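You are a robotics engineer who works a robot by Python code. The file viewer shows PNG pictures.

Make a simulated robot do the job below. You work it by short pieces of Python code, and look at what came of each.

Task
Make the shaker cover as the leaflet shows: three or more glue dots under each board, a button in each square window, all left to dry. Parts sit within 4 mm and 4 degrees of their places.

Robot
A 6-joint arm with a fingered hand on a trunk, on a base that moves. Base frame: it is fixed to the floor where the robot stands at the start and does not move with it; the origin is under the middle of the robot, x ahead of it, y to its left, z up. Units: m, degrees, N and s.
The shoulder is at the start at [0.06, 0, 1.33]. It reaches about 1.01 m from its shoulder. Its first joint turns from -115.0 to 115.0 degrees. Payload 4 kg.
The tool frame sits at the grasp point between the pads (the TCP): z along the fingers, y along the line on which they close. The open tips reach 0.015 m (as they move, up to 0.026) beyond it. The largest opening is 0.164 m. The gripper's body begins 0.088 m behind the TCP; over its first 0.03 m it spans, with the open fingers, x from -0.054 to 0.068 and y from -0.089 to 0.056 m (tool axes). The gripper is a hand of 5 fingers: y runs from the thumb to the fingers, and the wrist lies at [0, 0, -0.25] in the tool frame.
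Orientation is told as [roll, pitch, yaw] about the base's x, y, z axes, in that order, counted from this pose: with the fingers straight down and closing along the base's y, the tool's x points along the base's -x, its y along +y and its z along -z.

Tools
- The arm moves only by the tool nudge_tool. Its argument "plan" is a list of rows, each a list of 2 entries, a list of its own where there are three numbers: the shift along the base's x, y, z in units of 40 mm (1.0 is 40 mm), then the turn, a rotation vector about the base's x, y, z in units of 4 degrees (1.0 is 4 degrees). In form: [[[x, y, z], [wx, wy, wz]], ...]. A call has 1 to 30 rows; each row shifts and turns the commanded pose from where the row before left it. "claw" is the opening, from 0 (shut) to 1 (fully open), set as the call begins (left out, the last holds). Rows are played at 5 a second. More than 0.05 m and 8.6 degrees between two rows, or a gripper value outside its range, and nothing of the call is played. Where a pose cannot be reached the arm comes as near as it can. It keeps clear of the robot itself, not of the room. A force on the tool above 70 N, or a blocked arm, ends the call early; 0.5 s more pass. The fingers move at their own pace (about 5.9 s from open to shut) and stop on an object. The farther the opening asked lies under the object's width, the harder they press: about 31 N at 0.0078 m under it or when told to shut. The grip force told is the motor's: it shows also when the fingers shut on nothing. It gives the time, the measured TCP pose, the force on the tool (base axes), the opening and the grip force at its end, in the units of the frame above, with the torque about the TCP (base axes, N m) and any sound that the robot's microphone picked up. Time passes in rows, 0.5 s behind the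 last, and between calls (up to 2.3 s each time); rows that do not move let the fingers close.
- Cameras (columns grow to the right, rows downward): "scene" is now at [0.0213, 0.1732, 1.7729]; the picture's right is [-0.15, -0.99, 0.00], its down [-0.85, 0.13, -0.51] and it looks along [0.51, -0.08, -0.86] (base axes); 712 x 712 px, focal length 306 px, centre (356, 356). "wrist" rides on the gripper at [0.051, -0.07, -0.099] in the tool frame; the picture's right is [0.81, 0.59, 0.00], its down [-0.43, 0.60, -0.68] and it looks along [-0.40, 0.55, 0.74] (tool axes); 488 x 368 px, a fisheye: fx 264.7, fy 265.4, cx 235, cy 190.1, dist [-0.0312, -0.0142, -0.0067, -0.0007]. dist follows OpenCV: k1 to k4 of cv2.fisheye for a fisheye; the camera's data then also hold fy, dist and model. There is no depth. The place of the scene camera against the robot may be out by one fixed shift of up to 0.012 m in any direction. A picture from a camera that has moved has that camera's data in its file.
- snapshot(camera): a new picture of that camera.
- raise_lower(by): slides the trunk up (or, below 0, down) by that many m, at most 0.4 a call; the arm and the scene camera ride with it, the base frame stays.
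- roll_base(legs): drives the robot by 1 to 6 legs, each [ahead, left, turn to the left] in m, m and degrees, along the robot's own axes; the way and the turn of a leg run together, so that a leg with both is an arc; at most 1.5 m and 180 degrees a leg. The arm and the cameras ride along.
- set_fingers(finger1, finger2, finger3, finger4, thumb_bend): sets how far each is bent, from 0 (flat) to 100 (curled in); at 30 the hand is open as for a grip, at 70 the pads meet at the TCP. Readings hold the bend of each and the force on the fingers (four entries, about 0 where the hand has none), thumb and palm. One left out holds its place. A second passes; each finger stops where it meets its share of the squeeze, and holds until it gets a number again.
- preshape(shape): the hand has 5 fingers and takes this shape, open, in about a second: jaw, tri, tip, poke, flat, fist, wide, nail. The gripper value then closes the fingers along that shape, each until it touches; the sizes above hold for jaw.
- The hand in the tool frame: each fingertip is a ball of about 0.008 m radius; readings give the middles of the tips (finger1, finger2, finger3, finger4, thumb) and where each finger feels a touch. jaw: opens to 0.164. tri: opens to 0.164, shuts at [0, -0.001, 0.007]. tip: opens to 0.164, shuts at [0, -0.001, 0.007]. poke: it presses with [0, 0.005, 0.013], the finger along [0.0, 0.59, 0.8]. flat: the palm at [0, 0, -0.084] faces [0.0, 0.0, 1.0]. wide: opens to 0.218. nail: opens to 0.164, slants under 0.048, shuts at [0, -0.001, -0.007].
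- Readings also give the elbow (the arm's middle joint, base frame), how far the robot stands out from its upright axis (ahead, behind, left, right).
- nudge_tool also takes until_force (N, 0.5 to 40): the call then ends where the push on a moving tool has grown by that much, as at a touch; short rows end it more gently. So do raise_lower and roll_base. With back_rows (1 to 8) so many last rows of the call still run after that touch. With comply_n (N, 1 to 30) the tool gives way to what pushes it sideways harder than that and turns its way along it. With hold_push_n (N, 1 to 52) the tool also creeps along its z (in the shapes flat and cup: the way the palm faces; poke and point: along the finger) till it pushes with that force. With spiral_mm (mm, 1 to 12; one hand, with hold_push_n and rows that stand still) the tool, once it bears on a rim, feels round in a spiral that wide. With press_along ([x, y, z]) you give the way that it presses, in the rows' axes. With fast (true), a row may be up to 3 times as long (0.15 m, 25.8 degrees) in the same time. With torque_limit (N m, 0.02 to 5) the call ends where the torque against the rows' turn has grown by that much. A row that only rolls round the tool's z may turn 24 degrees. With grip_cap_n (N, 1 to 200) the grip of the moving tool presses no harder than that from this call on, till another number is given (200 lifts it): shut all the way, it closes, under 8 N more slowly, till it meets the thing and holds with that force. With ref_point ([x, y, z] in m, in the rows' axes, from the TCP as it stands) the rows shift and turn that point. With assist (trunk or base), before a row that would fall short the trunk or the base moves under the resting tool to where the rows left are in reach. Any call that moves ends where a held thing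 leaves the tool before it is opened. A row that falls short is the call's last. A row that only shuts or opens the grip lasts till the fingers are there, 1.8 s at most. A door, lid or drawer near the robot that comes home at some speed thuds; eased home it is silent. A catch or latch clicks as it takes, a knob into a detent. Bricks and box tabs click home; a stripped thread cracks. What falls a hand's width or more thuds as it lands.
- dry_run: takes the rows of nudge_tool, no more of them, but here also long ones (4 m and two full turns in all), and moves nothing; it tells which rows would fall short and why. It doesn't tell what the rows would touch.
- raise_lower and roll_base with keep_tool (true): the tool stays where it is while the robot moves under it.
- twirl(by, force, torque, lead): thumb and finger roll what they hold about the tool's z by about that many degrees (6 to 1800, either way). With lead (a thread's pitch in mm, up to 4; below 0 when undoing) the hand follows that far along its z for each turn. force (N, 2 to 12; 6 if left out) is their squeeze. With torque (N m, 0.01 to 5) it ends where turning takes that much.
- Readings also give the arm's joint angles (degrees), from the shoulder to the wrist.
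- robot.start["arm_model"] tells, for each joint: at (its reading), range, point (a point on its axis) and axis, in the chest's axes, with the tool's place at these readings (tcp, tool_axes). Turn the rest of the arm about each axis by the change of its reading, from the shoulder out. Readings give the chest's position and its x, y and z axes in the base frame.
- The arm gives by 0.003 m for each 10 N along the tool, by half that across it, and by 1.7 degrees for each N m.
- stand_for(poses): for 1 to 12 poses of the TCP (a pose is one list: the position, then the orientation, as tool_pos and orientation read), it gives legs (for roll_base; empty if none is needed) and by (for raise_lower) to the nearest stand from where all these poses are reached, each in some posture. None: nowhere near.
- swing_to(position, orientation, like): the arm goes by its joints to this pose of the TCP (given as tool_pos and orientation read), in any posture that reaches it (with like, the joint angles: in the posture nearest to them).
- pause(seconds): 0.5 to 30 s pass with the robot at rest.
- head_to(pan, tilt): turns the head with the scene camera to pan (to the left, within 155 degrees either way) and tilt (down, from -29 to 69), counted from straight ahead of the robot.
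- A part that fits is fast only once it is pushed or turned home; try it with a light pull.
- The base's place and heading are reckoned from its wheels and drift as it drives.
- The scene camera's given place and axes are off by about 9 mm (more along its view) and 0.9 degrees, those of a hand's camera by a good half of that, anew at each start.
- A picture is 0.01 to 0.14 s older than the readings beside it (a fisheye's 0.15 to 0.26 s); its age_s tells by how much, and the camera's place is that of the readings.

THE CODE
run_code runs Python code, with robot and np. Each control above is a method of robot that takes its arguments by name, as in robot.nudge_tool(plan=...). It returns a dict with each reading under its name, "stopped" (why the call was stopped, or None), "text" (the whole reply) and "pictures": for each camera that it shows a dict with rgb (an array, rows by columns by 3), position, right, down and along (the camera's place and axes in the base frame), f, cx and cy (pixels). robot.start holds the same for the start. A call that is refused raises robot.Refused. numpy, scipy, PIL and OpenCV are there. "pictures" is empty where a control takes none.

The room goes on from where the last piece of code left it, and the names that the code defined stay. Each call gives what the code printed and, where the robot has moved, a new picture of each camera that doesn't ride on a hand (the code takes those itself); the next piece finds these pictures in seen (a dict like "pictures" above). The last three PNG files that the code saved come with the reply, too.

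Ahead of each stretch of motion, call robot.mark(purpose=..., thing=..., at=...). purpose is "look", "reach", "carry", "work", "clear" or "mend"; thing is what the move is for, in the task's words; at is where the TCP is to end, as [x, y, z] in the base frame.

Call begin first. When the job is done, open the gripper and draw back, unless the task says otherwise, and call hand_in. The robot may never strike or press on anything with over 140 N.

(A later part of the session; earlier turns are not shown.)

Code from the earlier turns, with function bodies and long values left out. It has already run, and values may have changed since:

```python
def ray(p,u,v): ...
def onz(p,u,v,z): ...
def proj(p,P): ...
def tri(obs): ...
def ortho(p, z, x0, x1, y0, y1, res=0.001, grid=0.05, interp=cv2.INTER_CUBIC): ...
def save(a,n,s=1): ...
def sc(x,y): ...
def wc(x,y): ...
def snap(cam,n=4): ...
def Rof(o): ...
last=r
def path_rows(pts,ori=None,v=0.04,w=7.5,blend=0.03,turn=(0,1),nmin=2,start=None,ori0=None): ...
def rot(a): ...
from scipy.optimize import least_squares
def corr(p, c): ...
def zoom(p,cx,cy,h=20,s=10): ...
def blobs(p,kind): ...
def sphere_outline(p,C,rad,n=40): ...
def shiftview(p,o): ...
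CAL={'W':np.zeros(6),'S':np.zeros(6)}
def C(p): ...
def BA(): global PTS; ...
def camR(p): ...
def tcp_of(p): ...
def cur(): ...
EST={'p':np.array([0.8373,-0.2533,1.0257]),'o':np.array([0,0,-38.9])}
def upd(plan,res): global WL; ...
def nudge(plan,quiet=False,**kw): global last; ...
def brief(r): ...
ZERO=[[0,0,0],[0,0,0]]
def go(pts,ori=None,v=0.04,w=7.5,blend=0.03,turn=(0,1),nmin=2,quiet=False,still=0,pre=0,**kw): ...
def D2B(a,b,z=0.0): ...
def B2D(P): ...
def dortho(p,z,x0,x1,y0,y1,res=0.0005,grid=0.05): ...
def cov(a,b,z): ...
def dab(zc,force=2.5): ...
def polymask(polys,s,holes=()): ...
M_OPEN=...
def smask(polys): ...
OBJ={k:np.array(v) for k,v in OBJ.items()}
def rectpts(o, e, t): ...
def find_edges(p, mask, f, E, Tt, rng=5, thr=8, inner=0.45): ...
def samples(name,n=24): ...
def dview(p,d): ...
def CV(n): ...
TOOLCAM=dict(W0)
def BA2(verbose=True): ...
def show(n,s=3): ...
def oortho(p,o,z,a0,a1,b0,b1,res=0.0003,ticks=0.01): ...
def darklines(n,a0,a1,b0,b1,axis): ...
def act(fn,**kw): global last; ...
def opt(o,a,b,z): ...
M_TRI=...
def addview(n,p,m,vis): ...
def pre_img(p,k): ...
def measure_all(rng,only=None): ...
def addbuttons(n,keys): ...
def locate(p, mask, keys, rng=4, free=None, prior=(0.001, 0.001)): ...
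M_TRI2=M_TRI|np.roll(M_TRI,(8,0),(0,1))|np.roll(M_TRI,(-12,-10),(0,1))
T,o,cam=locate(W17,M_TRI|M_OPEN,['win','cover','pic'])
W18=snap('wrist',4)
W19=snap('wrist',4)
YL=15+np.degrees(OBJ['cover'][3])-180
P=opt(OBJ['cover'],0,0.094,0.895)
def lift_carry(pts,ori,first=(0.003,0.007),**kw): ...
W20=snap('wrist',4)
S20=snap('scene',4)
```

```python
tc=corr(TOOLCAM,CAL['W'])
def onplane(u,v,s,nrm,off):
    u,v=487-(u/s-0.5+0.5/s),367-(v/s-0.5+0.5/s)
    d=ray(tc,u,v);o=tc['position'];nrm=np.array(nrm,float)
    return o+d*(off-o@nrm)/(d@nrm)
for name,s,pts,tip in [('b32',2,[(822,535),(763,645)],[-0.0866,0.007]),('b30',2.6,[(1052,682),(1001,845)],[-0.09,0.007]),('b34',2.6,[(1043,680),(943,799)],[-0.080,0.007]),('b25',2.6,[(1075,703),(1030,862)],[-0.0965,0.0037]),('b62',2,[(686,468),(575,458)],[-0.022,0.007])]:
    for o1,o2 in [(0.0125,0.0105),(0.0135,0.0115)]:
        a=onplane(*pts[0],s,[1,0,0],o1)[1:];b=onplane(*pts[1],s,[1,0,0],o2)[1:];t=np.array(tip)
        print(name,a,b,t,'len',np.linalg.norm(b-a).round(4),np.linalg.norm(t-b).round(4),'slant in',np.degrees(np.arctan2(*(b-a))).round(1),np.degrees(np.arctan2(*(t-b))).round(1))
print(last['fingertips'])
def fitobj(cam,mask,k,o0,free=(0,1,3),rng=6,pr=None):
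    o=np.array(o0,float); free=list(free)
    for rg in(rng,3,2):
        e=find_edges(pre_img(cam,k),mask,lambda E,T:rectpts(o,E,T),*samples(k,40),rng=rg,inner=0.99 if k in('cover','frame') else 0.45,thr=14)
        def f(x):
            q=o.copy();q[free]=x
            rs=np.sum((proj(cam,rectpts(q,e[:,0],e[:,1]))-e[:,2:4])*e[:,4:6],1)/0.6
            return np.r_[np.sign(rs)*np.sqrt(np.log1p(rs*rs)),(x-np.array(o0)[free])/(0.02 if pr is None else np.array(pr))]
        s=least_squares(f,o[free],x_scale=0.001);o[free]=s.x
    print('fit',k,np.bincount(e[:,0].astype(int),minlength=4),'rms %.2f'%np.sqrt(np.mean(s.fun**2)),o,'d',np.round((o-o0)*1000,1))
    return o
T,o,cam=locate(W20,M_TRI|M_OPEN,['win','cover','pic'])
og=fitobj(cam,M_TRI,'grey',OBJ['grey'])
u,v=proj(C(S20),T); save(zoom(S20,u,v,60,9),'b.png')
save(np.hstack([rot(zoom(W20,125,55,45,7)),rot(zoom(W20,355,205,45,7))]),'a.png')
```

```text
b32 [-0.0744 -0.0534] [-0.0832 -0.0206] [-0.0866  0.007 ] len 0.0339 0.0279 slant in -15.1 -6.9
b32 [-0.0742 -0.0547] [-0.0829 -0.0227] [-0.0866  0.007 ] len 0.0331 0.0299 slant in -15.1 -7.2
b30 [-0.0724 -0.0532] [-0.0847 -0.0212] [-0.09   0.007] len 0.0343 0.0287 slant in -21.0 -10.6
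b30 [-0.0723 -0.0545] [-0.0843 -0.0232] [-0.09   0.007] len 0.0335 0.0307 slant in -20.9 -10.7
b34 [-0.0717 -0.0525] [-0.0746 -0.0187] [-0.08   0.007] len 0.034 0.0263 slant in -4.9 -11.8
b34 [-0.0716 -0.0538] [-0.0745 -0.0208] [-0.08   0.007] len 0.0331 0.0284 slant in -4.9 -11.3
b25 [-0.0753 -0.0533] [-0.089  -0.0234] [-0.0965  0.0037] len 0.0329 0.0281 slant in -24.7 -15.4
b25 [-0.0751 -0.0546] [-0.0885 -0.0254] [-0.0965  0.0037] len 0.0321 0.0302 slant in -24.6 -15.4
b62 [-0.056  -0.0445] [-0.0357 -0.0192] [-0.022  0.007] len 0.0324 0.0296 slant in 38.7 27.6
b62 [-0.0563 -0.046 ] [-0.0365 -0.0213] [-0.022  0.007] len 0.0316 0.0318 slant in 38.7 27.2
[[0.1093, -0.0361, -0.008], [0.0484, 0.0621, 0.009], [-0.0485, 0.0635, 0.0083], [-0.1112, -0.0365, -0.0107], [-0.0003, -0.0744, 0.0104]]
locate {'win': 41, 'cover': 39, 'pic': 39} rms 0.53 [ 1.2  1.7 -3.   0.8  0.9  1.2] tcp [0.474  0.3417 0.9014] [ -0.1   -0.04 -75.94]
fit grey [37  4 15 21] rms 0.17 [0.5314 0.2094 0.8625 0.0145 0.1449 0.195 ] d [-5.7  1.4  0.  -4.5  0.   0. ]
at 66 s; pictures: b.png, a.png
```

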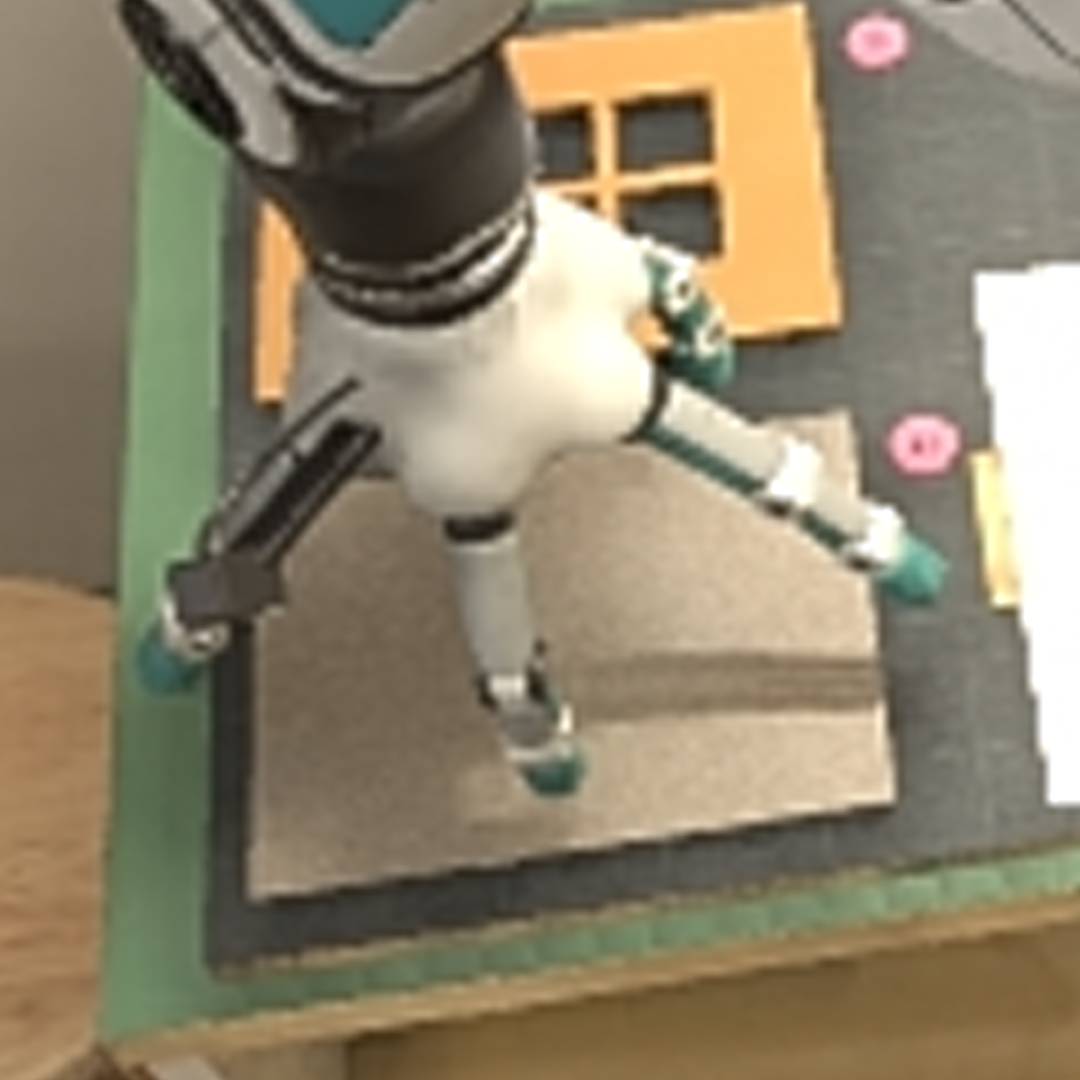

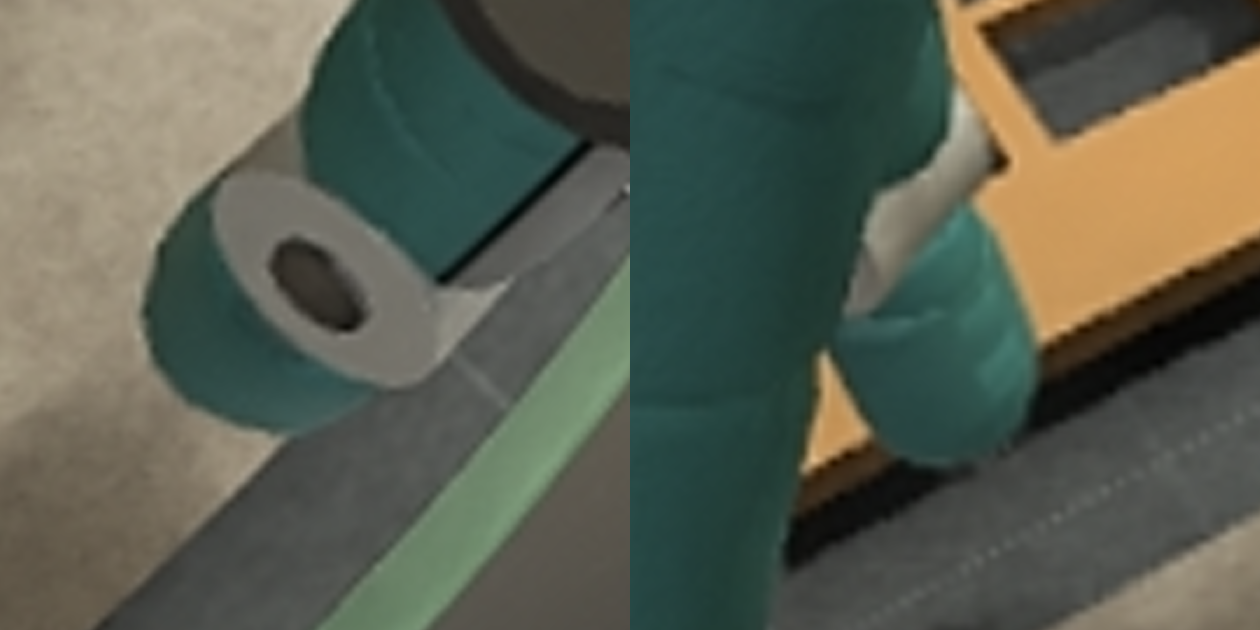

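```python
W20=snap('wrist',4)
T,o,cam=locate(W20,M_TRI|M_OPEN,['win','cover','pic'],prior=(0.002,0.001))
og=fitobj(cam,M_TRI,'grey',OBJ['grey'])
OBJ0={k:v.copy() for k,v in OBJ.items()}
OBJ['grey']=og
P=opt(og,0.0085,0,0.8665)
robot.mark(purpose='mend',thing='grey board',at=P.tolist())
act(robot.set_fingers,finger1=0,finger4=0,finger2=25,finger3=25,thumb_bend=25)
EST['p']=T
go([P+[0,0,0.02],P],[0,0,15+np.degrees(og[3])-90],v=0.012,blend=0.008,still=1,grip_cap_n=6)
print(last['fingertips'])
W21=snap('wrist',3)
T,o,cam=locate(W21,M_TRI2,['grey','win','cover','pic'],prior=(0.002,0.001)); print(B2D(T-P))
save(rot(W21['rgb']),'a.png',2.0)
```

```text
locate {'win': 40, 'cover': 37, 'pic': 38} rms 0.39 [ 2.2  1.5 -3.8  0.   0.3  0.9] tcp [0.475  0.3414 0.9007] [ -0.08  -0.1  -75.96]
fit grey [37  4 15 21] rms 0.55 [0.5317 0.2087 0.8625 0.0166 0.1449 0.195 ] d [-5.4  0.7  0.  -2.4  0.   0. ]
t 66.9 pos [0.4722, 0.3413, 0.9045] ori [-0.2, -0.1, -75.9] F [-0.3, 0.2, -0.4] T [-0.01, -0.03, 0.01] open 0.1133 grip 0.0 ff [0.0, 0.0, 0.1, 0.0, 0.1, 0.1] bend [0.0, 29.0, 30.0, 5.0, 31.0] q [-38.3, 37.9, 0.0, 103.0, 0.1, 39.1, 38.8] stopped None ['mean force: [0.03, -0.06, 0.01]']
  tips [[0.1147, -0.0365, -0.014], [0.0541, 0.0754, 0.0052], [-0.053, 0.0721, 0.0047], [-0.1112, -0.0365, -0.0107], [-0.0001, -0.0902, 0.0046]]
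t 68.4 pos [0.4642, 0.3418, 0.8696] ori [0.0, 0.0, -74.1] F [-0.6, 0.8, -0.1] T [-0.01, 0.0, -0.03] open 0.1159 grip 0.1 ff [0.0, 0.0, 0.0, 0.0, 0.0, 0.0] bend [0.0, 25.0, 30.0, 5.0, 28.0] q [-39.0, 41.4, 0.0, 103.4, 0.1, 35.1, 37.6] stopped None []
   pred [0.4678 0.3415 0.8665] cam [0.4637 0.3393 0.8704] [ -0.04  -0.03 -74.08] est [0.4639 0.3406 0.87  ]
[[0.1157, -0.0373, -0.0143], [0.0571, 0.0784, 0.004], [-0.0535, 0.0746, 0.0048], [-0.1112, -0.0365, -0.0107], [0.0006, -0.0955, 0.0035]]
locate {'grey': 28, 'win': 18, 'cover': 31, 'pic': 0} rms 0.22 [ 2.5  0.4 -0.6  0.3 -0.2  0.1] tcp [0.4662 0.3397 0.8698] [ -0.02  -0.01 -74.07]
[-0.002  -0.0013  0.0033]
at 68 s; pictures: scene, a.png
```

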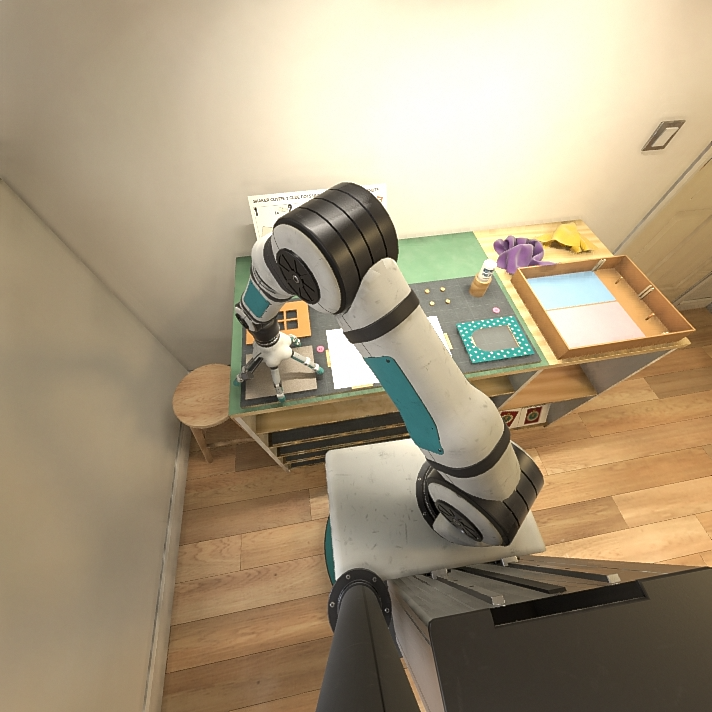

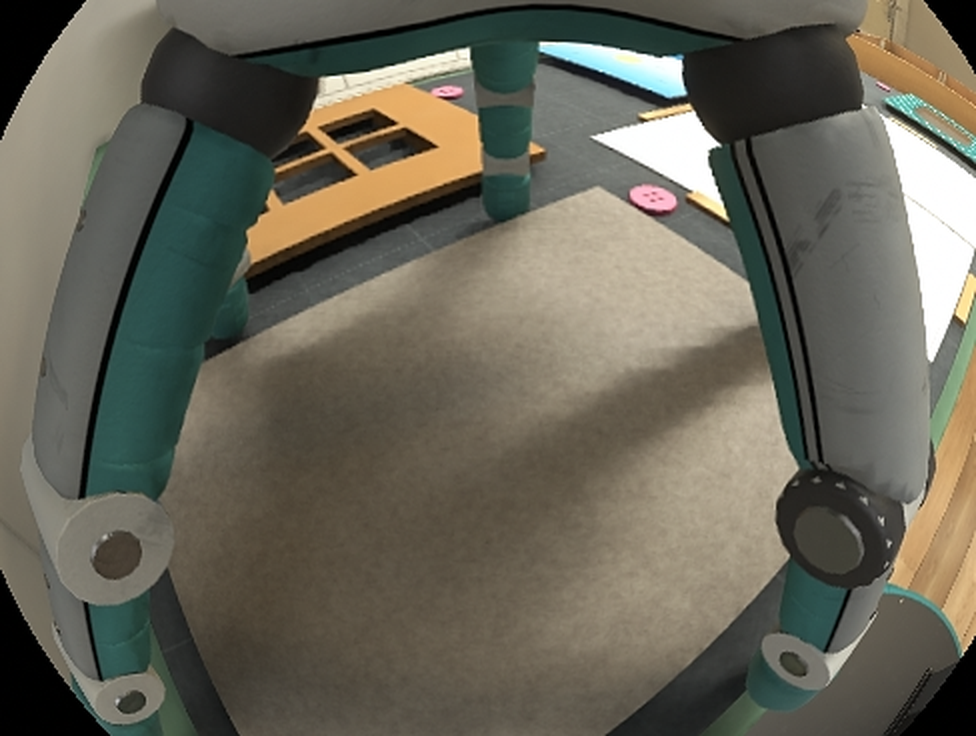

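```python
T,o,cam=locate(W21,M_TRI2,['win','cover','pic'],prior=(0.002,0.001))
og=fitobj(cam,M_TRI2,'grey',OBJ['grey']);OBJ['grey']=og
P=opt(og,0.0085,0,0.8665); print(B2D(P-T))
EST['p']=T
d=(P-T)*[0.5,0.5,1]
go([T+d],still=1)
W22=snap('wrist',3)
T,o,cam=locate(W22,M_TRI2,['grey','win','cover','pic'],prior=(0.002,0.001)); print(B2D(T-P))
EST['p']=T
if abs(T[2]-0.8662)<0.0011:
    act(robot.set_fingers,finger2=37,finger3=37,thumb_bend=38)
    W23=snap('wrist',3)
    save(rot(W23['rgb']),'a.png',2.0)
```

```text
locate {'win': 18, 'cover': 31, 'pic': 0} rms 0.24 [ 2.7  0.1 -0.7  0.2 -0.1  0.2] tcp [0.4664 0.3394 0.8697] [ -0.03  -0.01 -74.07]
fit grey [17  5  1 17] rms 0.26 [0.5318 0.2083 0.8625 0.0165 0.1449 0.195 ] d [ 0.  -0.4  0.  -0.1  0.   0. ]
[ 0.0019  0.0013 -0.0032]
t 69.1 pos [0.4659, 0.3431, 0.866] ori [-0.1, 0.0, -74.1] F [-0.3, 0.1, 0.4] T [-0.02, 0.0, -0.01] open 0.1159 grip 0.0 ff [0.0, 0.1, 0.0, 0.0, 0.1, 0.0] bend [0.0, 25.0, 30.0, 5.0, 28.0] q [-38.9, 41.9, 0.0, 102.9, 0.2, 35.1, 37.5] stopped None []
   pred [0.4671 0.3403 0.8665] cam [0.4673 0.3422 0.8663] [  0.02  -0.03 -74.12] est [0.467  0.3411 0.8664]
locate {'grey': 28, 'win': 16, 'cover': 32, 'pic': 0} rms 0.25 [-0.  -2.3  1.7  0.1  0.3 -0.2] tcp [0.4673 0.3399 0.868 ] [  0.    -0.02 -74.13]
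[-0.0009 -0.0011  0.0015]
at 69 s; pictures: scene
```

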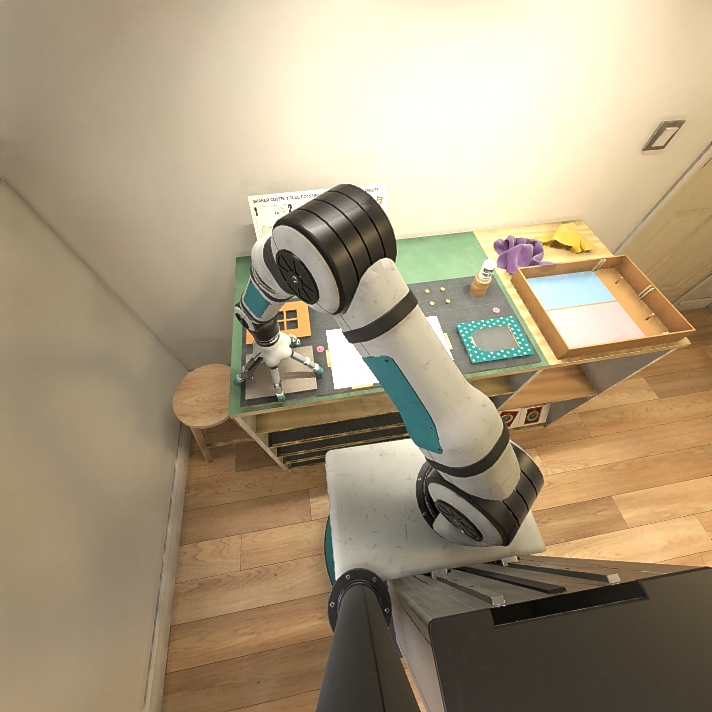

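```python
for i in range(2):
    W22=snap('wrist',2); print(W22['age_s'])
    T,o,cam=locate(W22,M_TRI2,['grey','win','cover','pic'],prior=(0.002,0.001)); print(B2D(T-P))
print(robot.dry_run(plan=[ZERO])['text'])
```

```text
0.183
locate {'grey': 28, 'win': 16, 'cover': 32, 'pic': 0} rms 0.25 [ 0.  -2.4  1.7  0.2  0.3 -0.2] tcp [0.4673 0.3398 0.868 ] [  0.    -0.02 -74.13]
[-0.0009 -0.0012  0.0015]
0.183
locate {'grey': 28, 'win': 16, 'cover': 32, 'pic': 0} rms 0.25 [-0.  -2.3  1.7  0.1  0.3 -0.2] tcp [0.4673 0.3398 0.868 ] [  0.    -0.02 -74.13]
[-0.0009 -0.0011  0.0015]
every row is in reach
fingertips at the last pose, as now bent (base frame): [[0.398, 0.444, 0.881], [0.525, 0.419, 0.863], [0.551, 0.312, 0.862], [0.461, 0.226, 0.876], [0.373, 0.316, 0.863]]
at 69 s; pictures: scene
```

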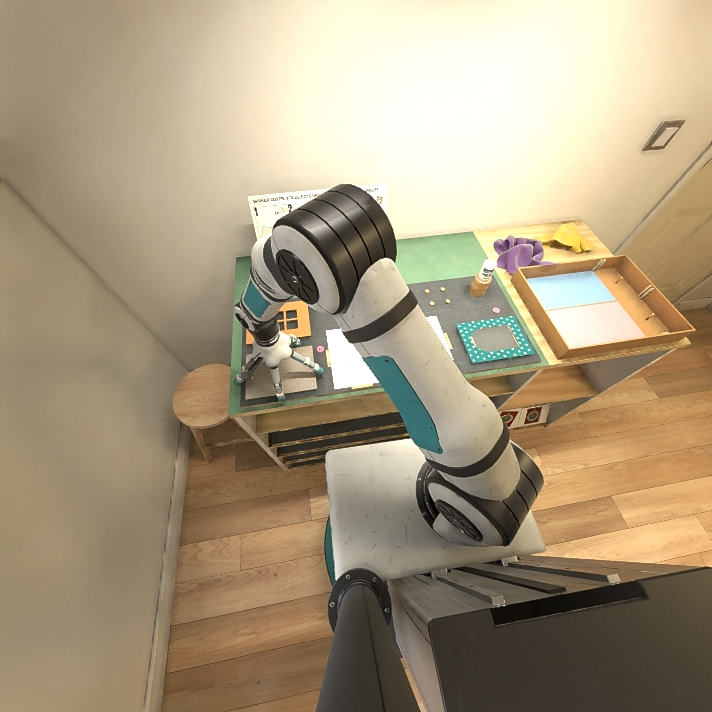

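```python
EST['p']=np.array([0.4673,0.3408,0.8665])
act(robot.set_fingers,finger2=37,finger3=37,thumb_bend=38)
W23=snap('wrist',3)
T,o,cam=locate(W23,M_TRI2,['win','cover','pic'],prior=(0.002,0.001))
save(rot(W23['rgb']),'a.png',2.0)
```

```text
t 70.4 pos [0.4657, 0.3429, 0.8659] ori [-0.1, 0.0, -74.1] F [-0.3, -0.9, -0.5] T [-0.01, -0.01, -0.01] open 0.1161 grip 0.3 ff [0.0, 0.0, 0.1, 0.0, 0.0, 0.0] bend [0.0, 29.0, 33.0, 5.0, 28.0] q [-38.9, 41.9, 0.0, 103.0, 0.1, 35.1, 37.5] stopped None ['mean force: [0.18, 0.14, 0.0]']
  tips [[0.1157, -0.0373, -0.0143], [0.0539, 0.0745, 0.0051], [-0.049, 0.0677, 0.0068], [-0.1112, -0.0365, -0.0107], [0.0006, -0.0955, 0.0035]]
locate {'win': 14, 'cover': 32, 'pic': 0} rms 0.15 [ 0.3 -1.   1.   0.1  0.  -0.1] tcp [0.4674 0.341  0.8673] [  0.02  -0.03 -74.11]
at 70 s; pictures: scene, a.png
```

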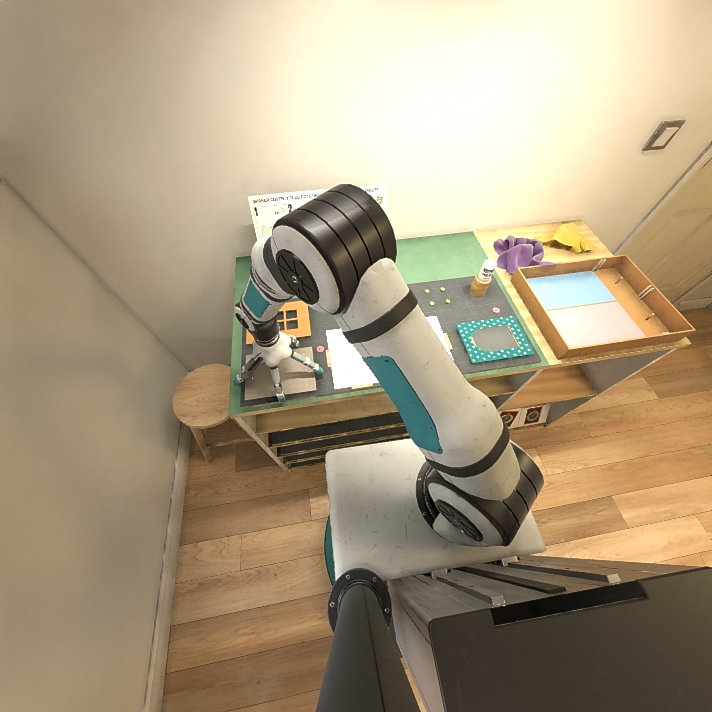

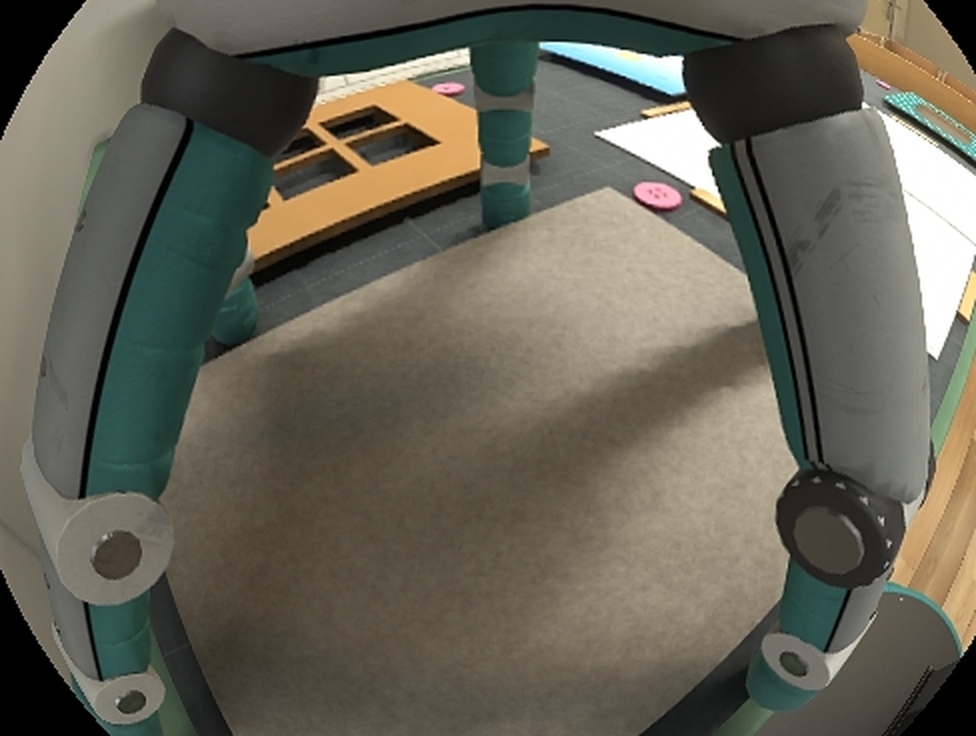

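```python
nudge([ZERO]*6,grip_cap_n=8)
print(last['fingertips'])
W24=snap('wrist',3)
save(rot(W24['rgb']),'a.png',2.0)
```

```text
t 72.1 pos [0.4657, 0.3429, 0.8659] ori [-0.1, 0.0, -74.1] F [0.9, -0.1, 1.3] T [-0.02, -0.03, 0.02] open 0.1161 grip 0.6 ff [0.0, 0.0, 0.8, 0.0, 0.3, 0.1] bend [0.0, 33.0, 36.0, 5.0, 31.0] q [-38.9, 41.9, 0.0, 102.9, 0.2, 35.1, 37.5] stopped None ['mean force: [0.18, 0.07, 0.0]', 'touch: [-, -, [-0.0465, 0.0628, 0.0119], -, -]']
   pred [0.467  0.3414 0.8664] cam [0.4671 0.342  0.8663] [  0.01  -0.03 -74.12] est [0.4668 0.3417 0.8663]
[[0.1157, -0.0373, -0.0143], [0.0492, 0.0674, 0.0068], [-0.0462, 0.0629, 0.0065], [-0.1112, -0.0365, -0.0107], [-0.0002, -0.0964, 0.0023]]
at 72 s; pictures: scene, a.png
```

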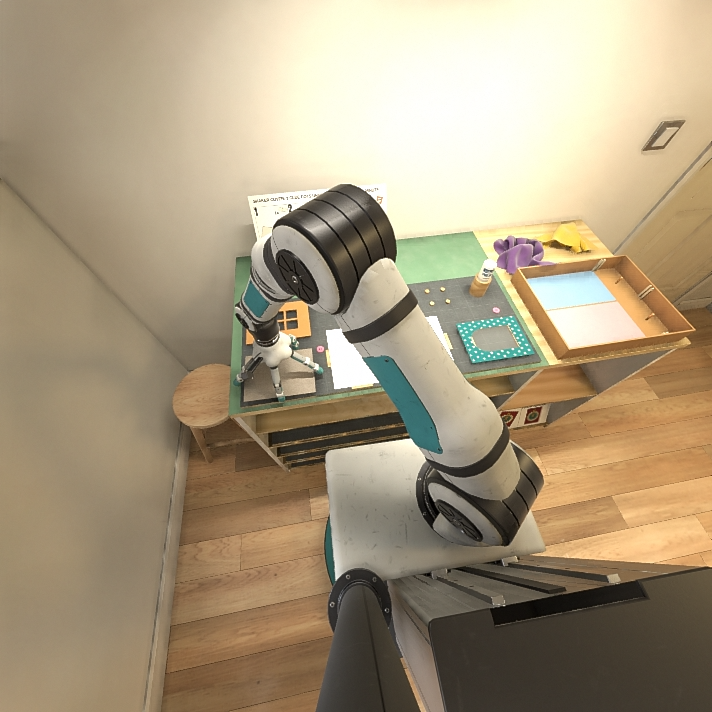

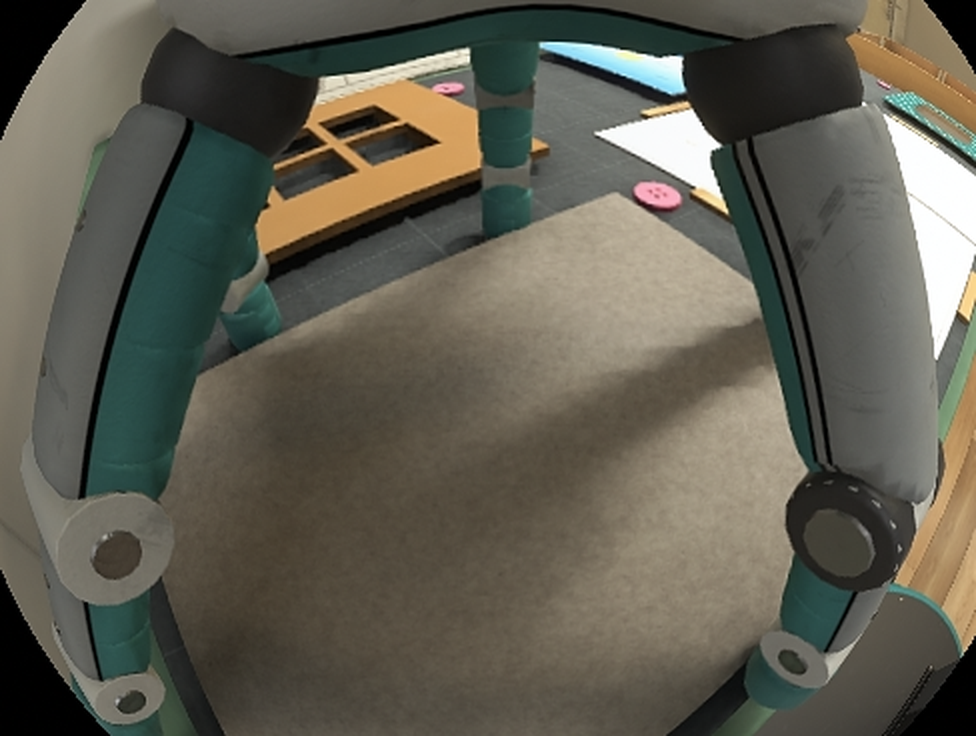

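```python
nudge([ZERO]*6,claw=0.9,grip_cap_n=8)
print(last['fingertips'])
W24=snap('wrist',3)
save(rot(W24['rgb']),'a.png',2.0)
```

```text
t 73.7 pos [0.4654, 0.3422, 0.8679] ori [-0.4, 0.2, -74.1] F [0.2, -0.7, 4.0] T [0.05, 0.21, 0.06] open 0.1537 grip 8.4 ff [2.7, 3.3, 6.3, 2.6, 8.4, 0.0] bend [20.0, 34.0, 36.0, 20.0, 31.0] q [-38.8, 41.8, 0.0, 102.8, 0.7, 35.4, 36.9] stopped None ['mean force: [0.14, -0.23, 1.95]', 'touch: [[0.0977, -0.0309, 0.007], [0.0463, 0.0611, 0.0058], [-0.0442, 0.0582, 0.0075], [-0.0936, -0.0315, 0.0061], [0.0001, -0.0854, 0.0069]]']
   pred [0.4668 0.3417 0.8663] cam [0.4668 0.3404 0.8691] [ -0.34   0.27 -74.17] est [0.4665 0.3416 0.8671]
[[0.0983, -0.0306, 0.0002], [0.0456, 0.0674, 0.0077], [-0.0445, 0.0639, 0.0072], [-0.0967, -0.031, 0.0], [0.0011, -0.0913, 0.0053]]
at 74 s; pictures: scene, a.png
```

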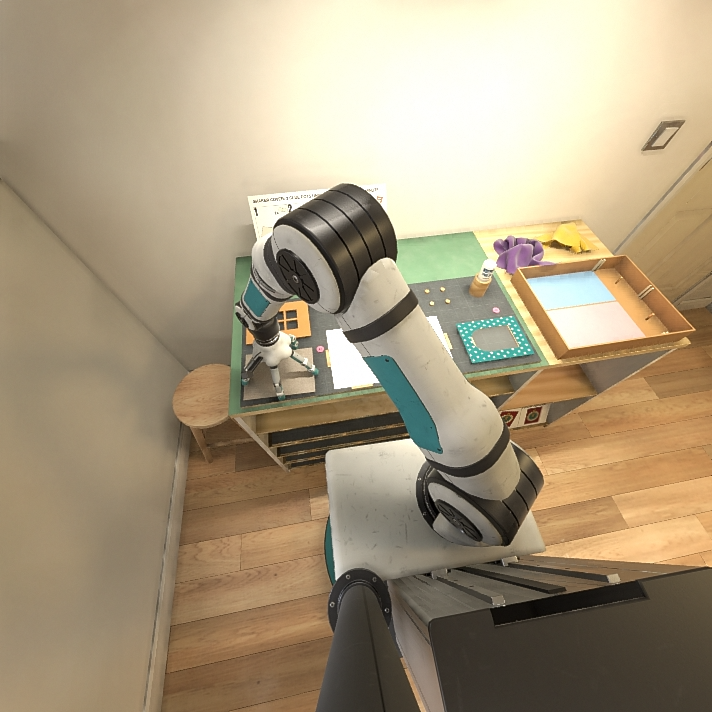

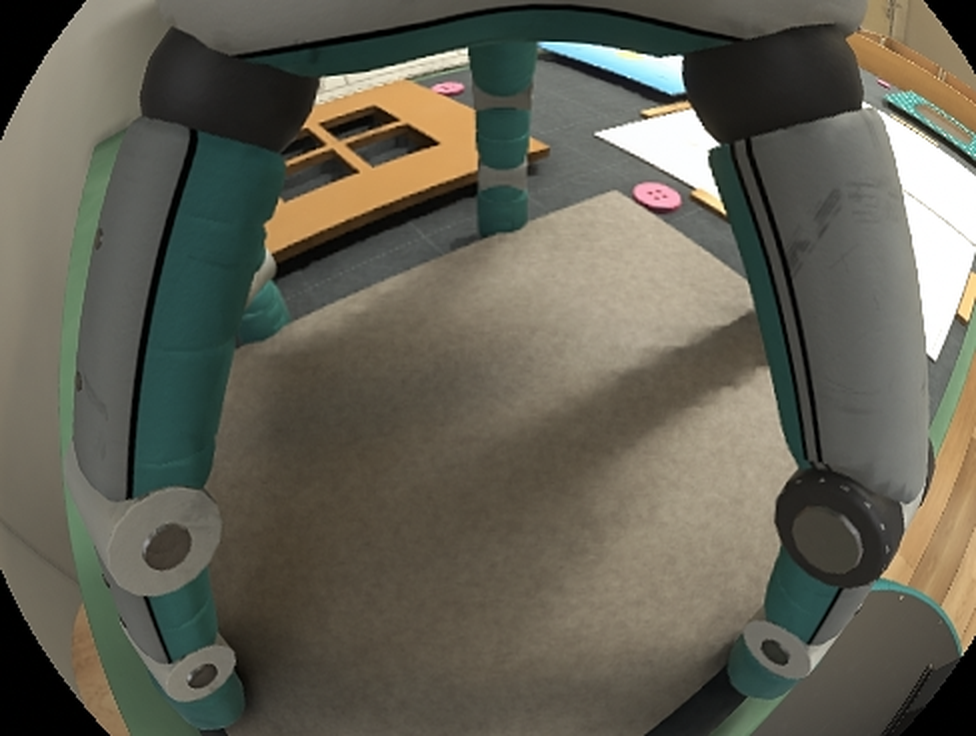

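```python
d=D2B(-0.004,0,0)
nudge([ZERO,[list(d/2/0.04),[0,0,-0.1]],[list(d/2/0.04),[0,0,-0.1]]]+[ZERO]*4,claw=1.0,hold_push_n=3)
print(last['fingertips'])
W25=snap('wrist',3)
T,o,cam=locate(W25,M_TRI2,['win','cover','pic'],prior=(0.002,0.001))
og=fitobj(cam,M_TRI,'grey',OBJ['grey']+[-0.005,0,0,-0.02,0,0],rng=8)
save(rot(W25['rgb']),'a.png',2.0)
```

```text
t 80.1 pos [0.4621, 0.3412, 0.8691] ori [-0.4, 0.3, -74.7] F [-0.7, 0.1, 1.3] T [0.13, 0.11, -0.03] open 0.1595 grip 0.0 ff [1.5, 0.1, 0.1, 0.2, 0.0, 0.0] bend [20.0, 32.0, 34.0, 20.0, 24.0] q [-39.0, 41.2, 0.0, 103.9, 0.9, 34.8, 37.5] stopped None ['mean force: [0.46, -0.19, 1.49]', 'touch: [[0.0964, -0.0308, 0.0078], -, -, -, -]']
   pred [0.4627 0.3405 0.8671] cam [0.4617 0.3397 0.8704] [ -0.25   0.27 -74.71] est [0.4624 0.3405 0.868 ]
[[0.0963, -0.0313, 0.0014], [0.049, 0.0704, 0.0072], [-0.0465, 0.0673, 0.0074], [-0.0986, -0.0306, 0.0003], [0.0002, -0.0932, 0.0053]]
locate {'win': 17, 'cover': 34, 'pic': 0} rms 0.21 [ 1.5 -0.5 -1.   0.4  0.   0. ] tcp [0.4632 0.3393 0.8693] [ -0.24   0.29 -74.71]
fit grey [22  4  2 15] rms 0.33 [ 0.5241  0.2116  0.8625 -0.0177  0.1449  0.195 ] d [ -2.7   3.3   0.  -14.3   0.    0. ]
at 80 s; pictures: scene, a.png
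```

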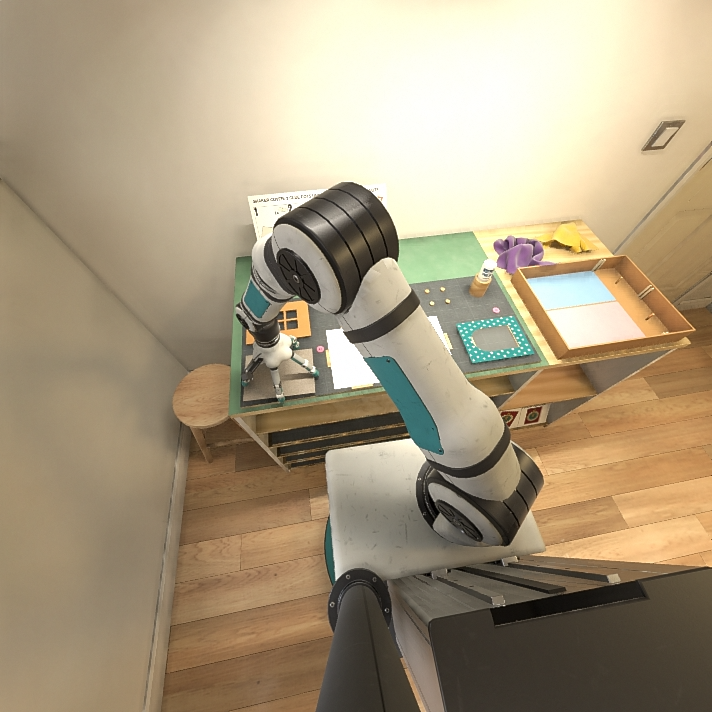

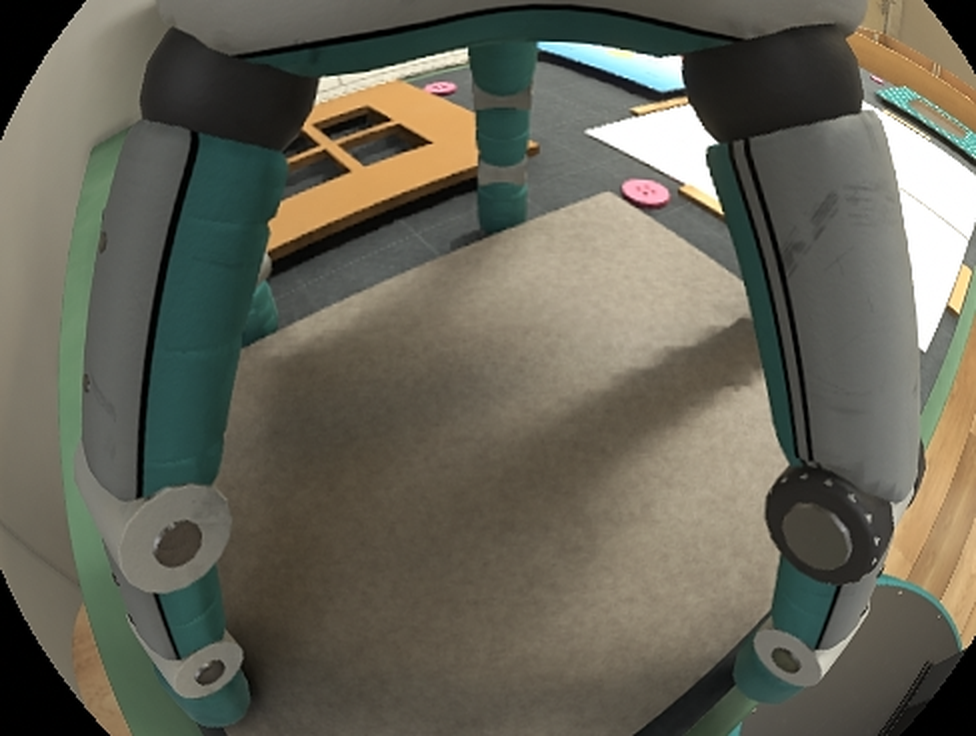

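```python
print(last['text'])
OBJ['grey']=og; EST['p']=T
act(robot.preshape,shape='tri')
W26=snap('wrist',3)
T,o,cam=locate(W26,M_TRI2,['win','cover','pic'],prior=(0.002,0.001))
og=fitobj(cam,M_TRI,'grey',OBJ['grey'],rng=6)
save(rot(W26['rgb']),'a.png',2.0)
```

```text
clock: 80.1
tool_pos: [0.4621, 0.3412, 0.8691]
orientation: [-0.4, 0.3, -74.7]
wrist_force: [-0.7, 0.1, 1.3]
mean force: [0.46, -0.19, 1.49]
wrist_torque: [0.13, 0.11, -0.03]
opening: 0.1595
gripper_force: 0.0
shape: tri
bend: [20.0, 32.0, 34.0, 20.0, 24.0]
finger forces: [1.5, 0.1, 0.1, 0.2, 0.0, 0.0]
fingertips: [[0.0963, -0.0313, 0.0014], [0.049, 0.0704, 0.0072], [-0.0465, 0.0673, 0.0074], [-0.0986, -0.0306, 0.0003], [0.0002, -0.0932, 0.0053]]
touch: [[0.0964, -0.0308, 0.0078], -, -, -, -]
joint angles: [-39.0, 41.2, 0.0, 103.9, 0.9, 34.8, 37.5]
elbow: [0.3053, 0.1259, 1.43]
joints allow a turn about the tool's z of: [130.0, -210.0]
trunk travel left (down, up): [-0.718, 0.272]
robot x, y, heading: [0.0916, -0.1024, 14.6]
stands out: [0.552, 0.332, 0.443, 0.32]
chest position: [0.0947, -0.0979, 1.1896]
chest axes: [[0.9676, 0.2525, -0.0013], [-0.2525, 0.9676, -0.0021], [0.0007, 0.0023, 1.0]]
head pan, tilt: [-8.8, 59.0]
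t 81.0 pos [0.4626, 0.3405, 0.8682] ori [-0.2, 0.1, -74.7] F [-0.1, 0.1, -0.2] T [-0.01, 0.01, 0.0] open 0.1636 grip 0.1 ff [0.0, 0.0, 0.1, 0.0, 0.1, 0.1] bend [0.0, 30.0, 30.0, 0.0, 30.0] q [-39.1, 41.3, 0.0, 103.8, 0.5, 34.8, 37.9] stopped None []
  tips [[0.1123, -0.0374, -0.0116], [0.0533, 0.0727, 0.0066], [-0.0537, 0.0731, 0.0055], [-0.112, -0.0353, -0.0097], [0.0007, -0.0899, 0.0064]]
locate {'win': 15, 'cover': 34, 'pic': 0} rms 0.16 [ 1.  -0.2 -0.4  0.4 -0.  -0. ] tcp [0.463  0.339  0.8686] [ -0.19   0.1  -74.63]
fit grey [21  4  3 16] rms 0.42 [ 0.5254  0.2121  0.8625 -0.0112  0.1449  0.195 ] d [1.3 0.5 0.  6.5 0.  0. ]
at 81 s; pictures: scene, a.png
```

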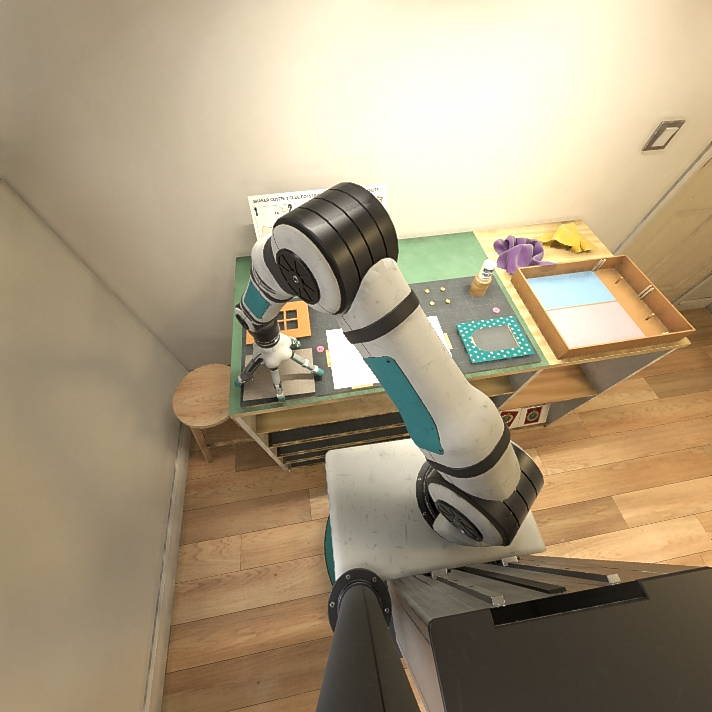

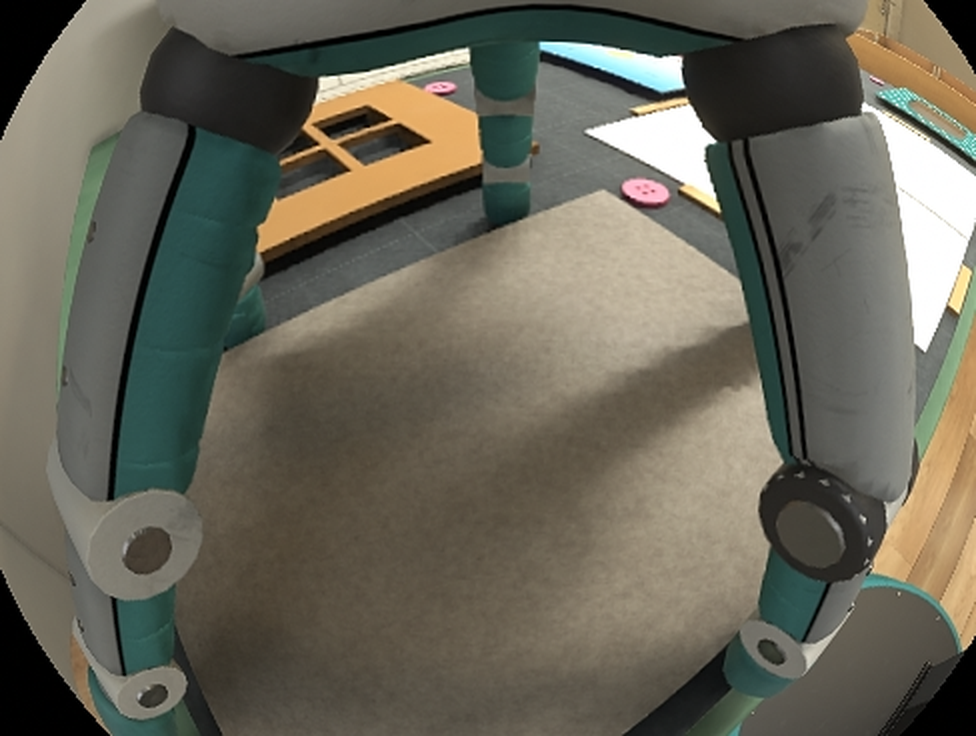

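```python
OBJ['grey']=og; EST['p']=T; EST['o']=np.array([-0.1,0.05,o[2]])
P=opt(og,0.0085,-0.001,0.8675)
rows=path_rows([P],[0,0,15+np.degrees(og[3])-90],start=EST['p'],ori0=EST['o'])
nudge(rows+[[[0,0,-0.001/0.04],[0,0,0]]]*6,until_force=3)
print(last['fingertips'])
```

```text
t 82.9 pos [0.4606, 0.3448, 0.8659] ori [0.2, -0.1, -75.8] F [-0.7, 0.0, 1.8] T [0.05, -0.01, -0.03] open 0.1635 grip 0.1 ff [0.0, 0.9, 0.2, 0.1, 0.8, 0.0] bend [0.0, 30.0, 30.0, 0.0, 30.0] q [-39.6, 41.8, 0.0, 103.4, -0.1, 34.6, 40.0] stopped stopped in row 7: the force on the tool changed by as much as was asked; the commanded pose now lies on the row's line, as far along as the tool got ['touch: [-, [0.0536, 0.0731, 0.0135], [-0.053, 0.0729, 0.0143], -, [0.0, -0.0898, 0.0126]]', "stopped in row 7: the force on the tool changed by as much as was asked; the commanded pose now lies on the row's line, as far along as the tool got"]
   pred [0.4611 0.342  0.8615] cam [0.4616 0.343  0.8659] [  0.08  -0.13 -75.78] est [0.4611 0.3439 0.8659]
[[0.1123, -0.0374, -0.0116], [0.0533, 0.0727, 0.0066], [-0.0537, 0.0731, 0.0055], [-0.113, -0.0364, -0.0108], [0.0007, -0.0899, 0.0064]]
at 83 s; pictures: scene
```

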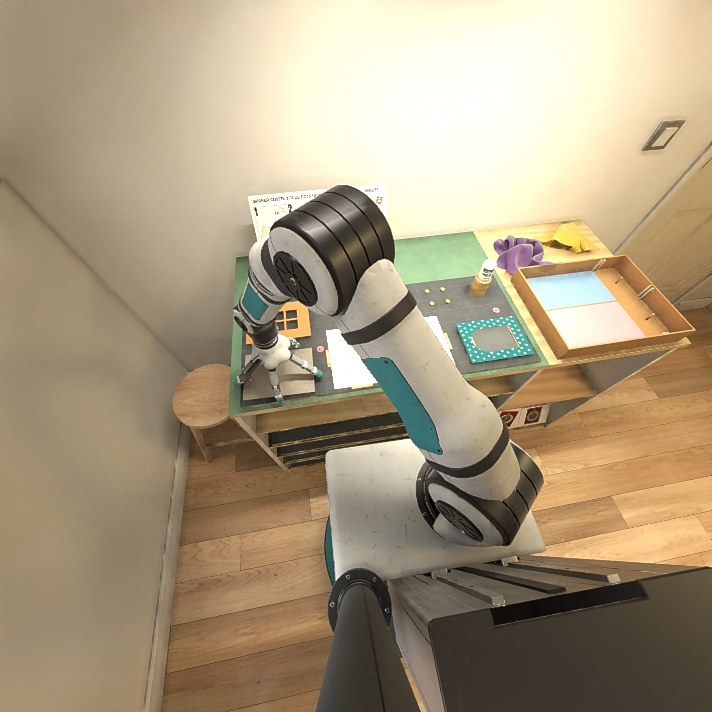

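```python
TINY=[[0,0,-0.00005/0.04],[0,0,0]]
for i in range(4):
    nudge([TINY],claw=0.93,grip_cap_n=5)
    if last['finger forces'][4]>=3.0 or max(last['bend'][0],last['bend'][3])>4: break
print(last['fingertips'])
act(robot.set_fingers,finger1=0,finger4=0)
W27=snap('wrist',3)
save(rot(W27['rgb']),'a.png',2.0)
```

```text
t 84.0 pos [0.4606, 0.345, 0.866] ori [0.2, -0.1, -75.8] F [0.1, 0.9, 1.6] T [0.01, -0.06, 0.02] open 0.1575 grip 5.5 ff [0.0, 3.1, 3.1, 0.0, 5.9, 0.0] bend [14.0, 32.0, 32.0, 13.0, 32.0] q [-39.6, 41.9, 0.0, 103.3, -0.1, 34.7, 40.0] stopped None ['touch: [-, [0.05, 0.065, 0.0058], [-0.0499, 0.0645, 0.0072], -, [0.0006, -0.082, 0.0058]]']
   pred [0.4611 0.3439 0.8659] cam [0.4617 0.3432 0.8659] [  0.06  -0.18 -75.75] est [0.4611 0.344  0.8659]
[[0.1036, -0.0337, -0.0043], [0.05, 0.07, 0.0062], [-0.0504, 0.0697, 0.0071], [-0.1039, -0.0339, -0.0036], [0.0001, -0.0861, 0.0067]]
t 84.9 pos [0.4603, 0.3449, 0.8657] ori [0.1, -0.1, -75.8] F [0.3, 0.0, 1.9] T [0.04, -0.03, -0.04] open 0.1036 grip 5.3 ff [0.0, 3.0, 2.6, 0.0, 5.2, 0.0] bend [13.0, 32.0, 32.0, 15.0, 32.0] q [-39.6, 41.9, 0.0, 103.3, -0.1, 34.7, 40.1] stopped None ['mean force: [0.29, -0.33, 2.02]', 'touch: [-, [0.0498, 0.0664, 0.007], [-0.0504, 0.0654, 0.0062], -, [-0.0001, -0.0814, 0.0056]]']
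  tips [[0.1056, -0.034, -0.0043], [0.0507, 0.07, 0.0053], [-0.0512, 0.07, 0.0062], [-0.1017, -0.033, -0.0014], [0.0001, -0.0861, 0.0067]]
at 85 s; pictures: scene, a.png
```

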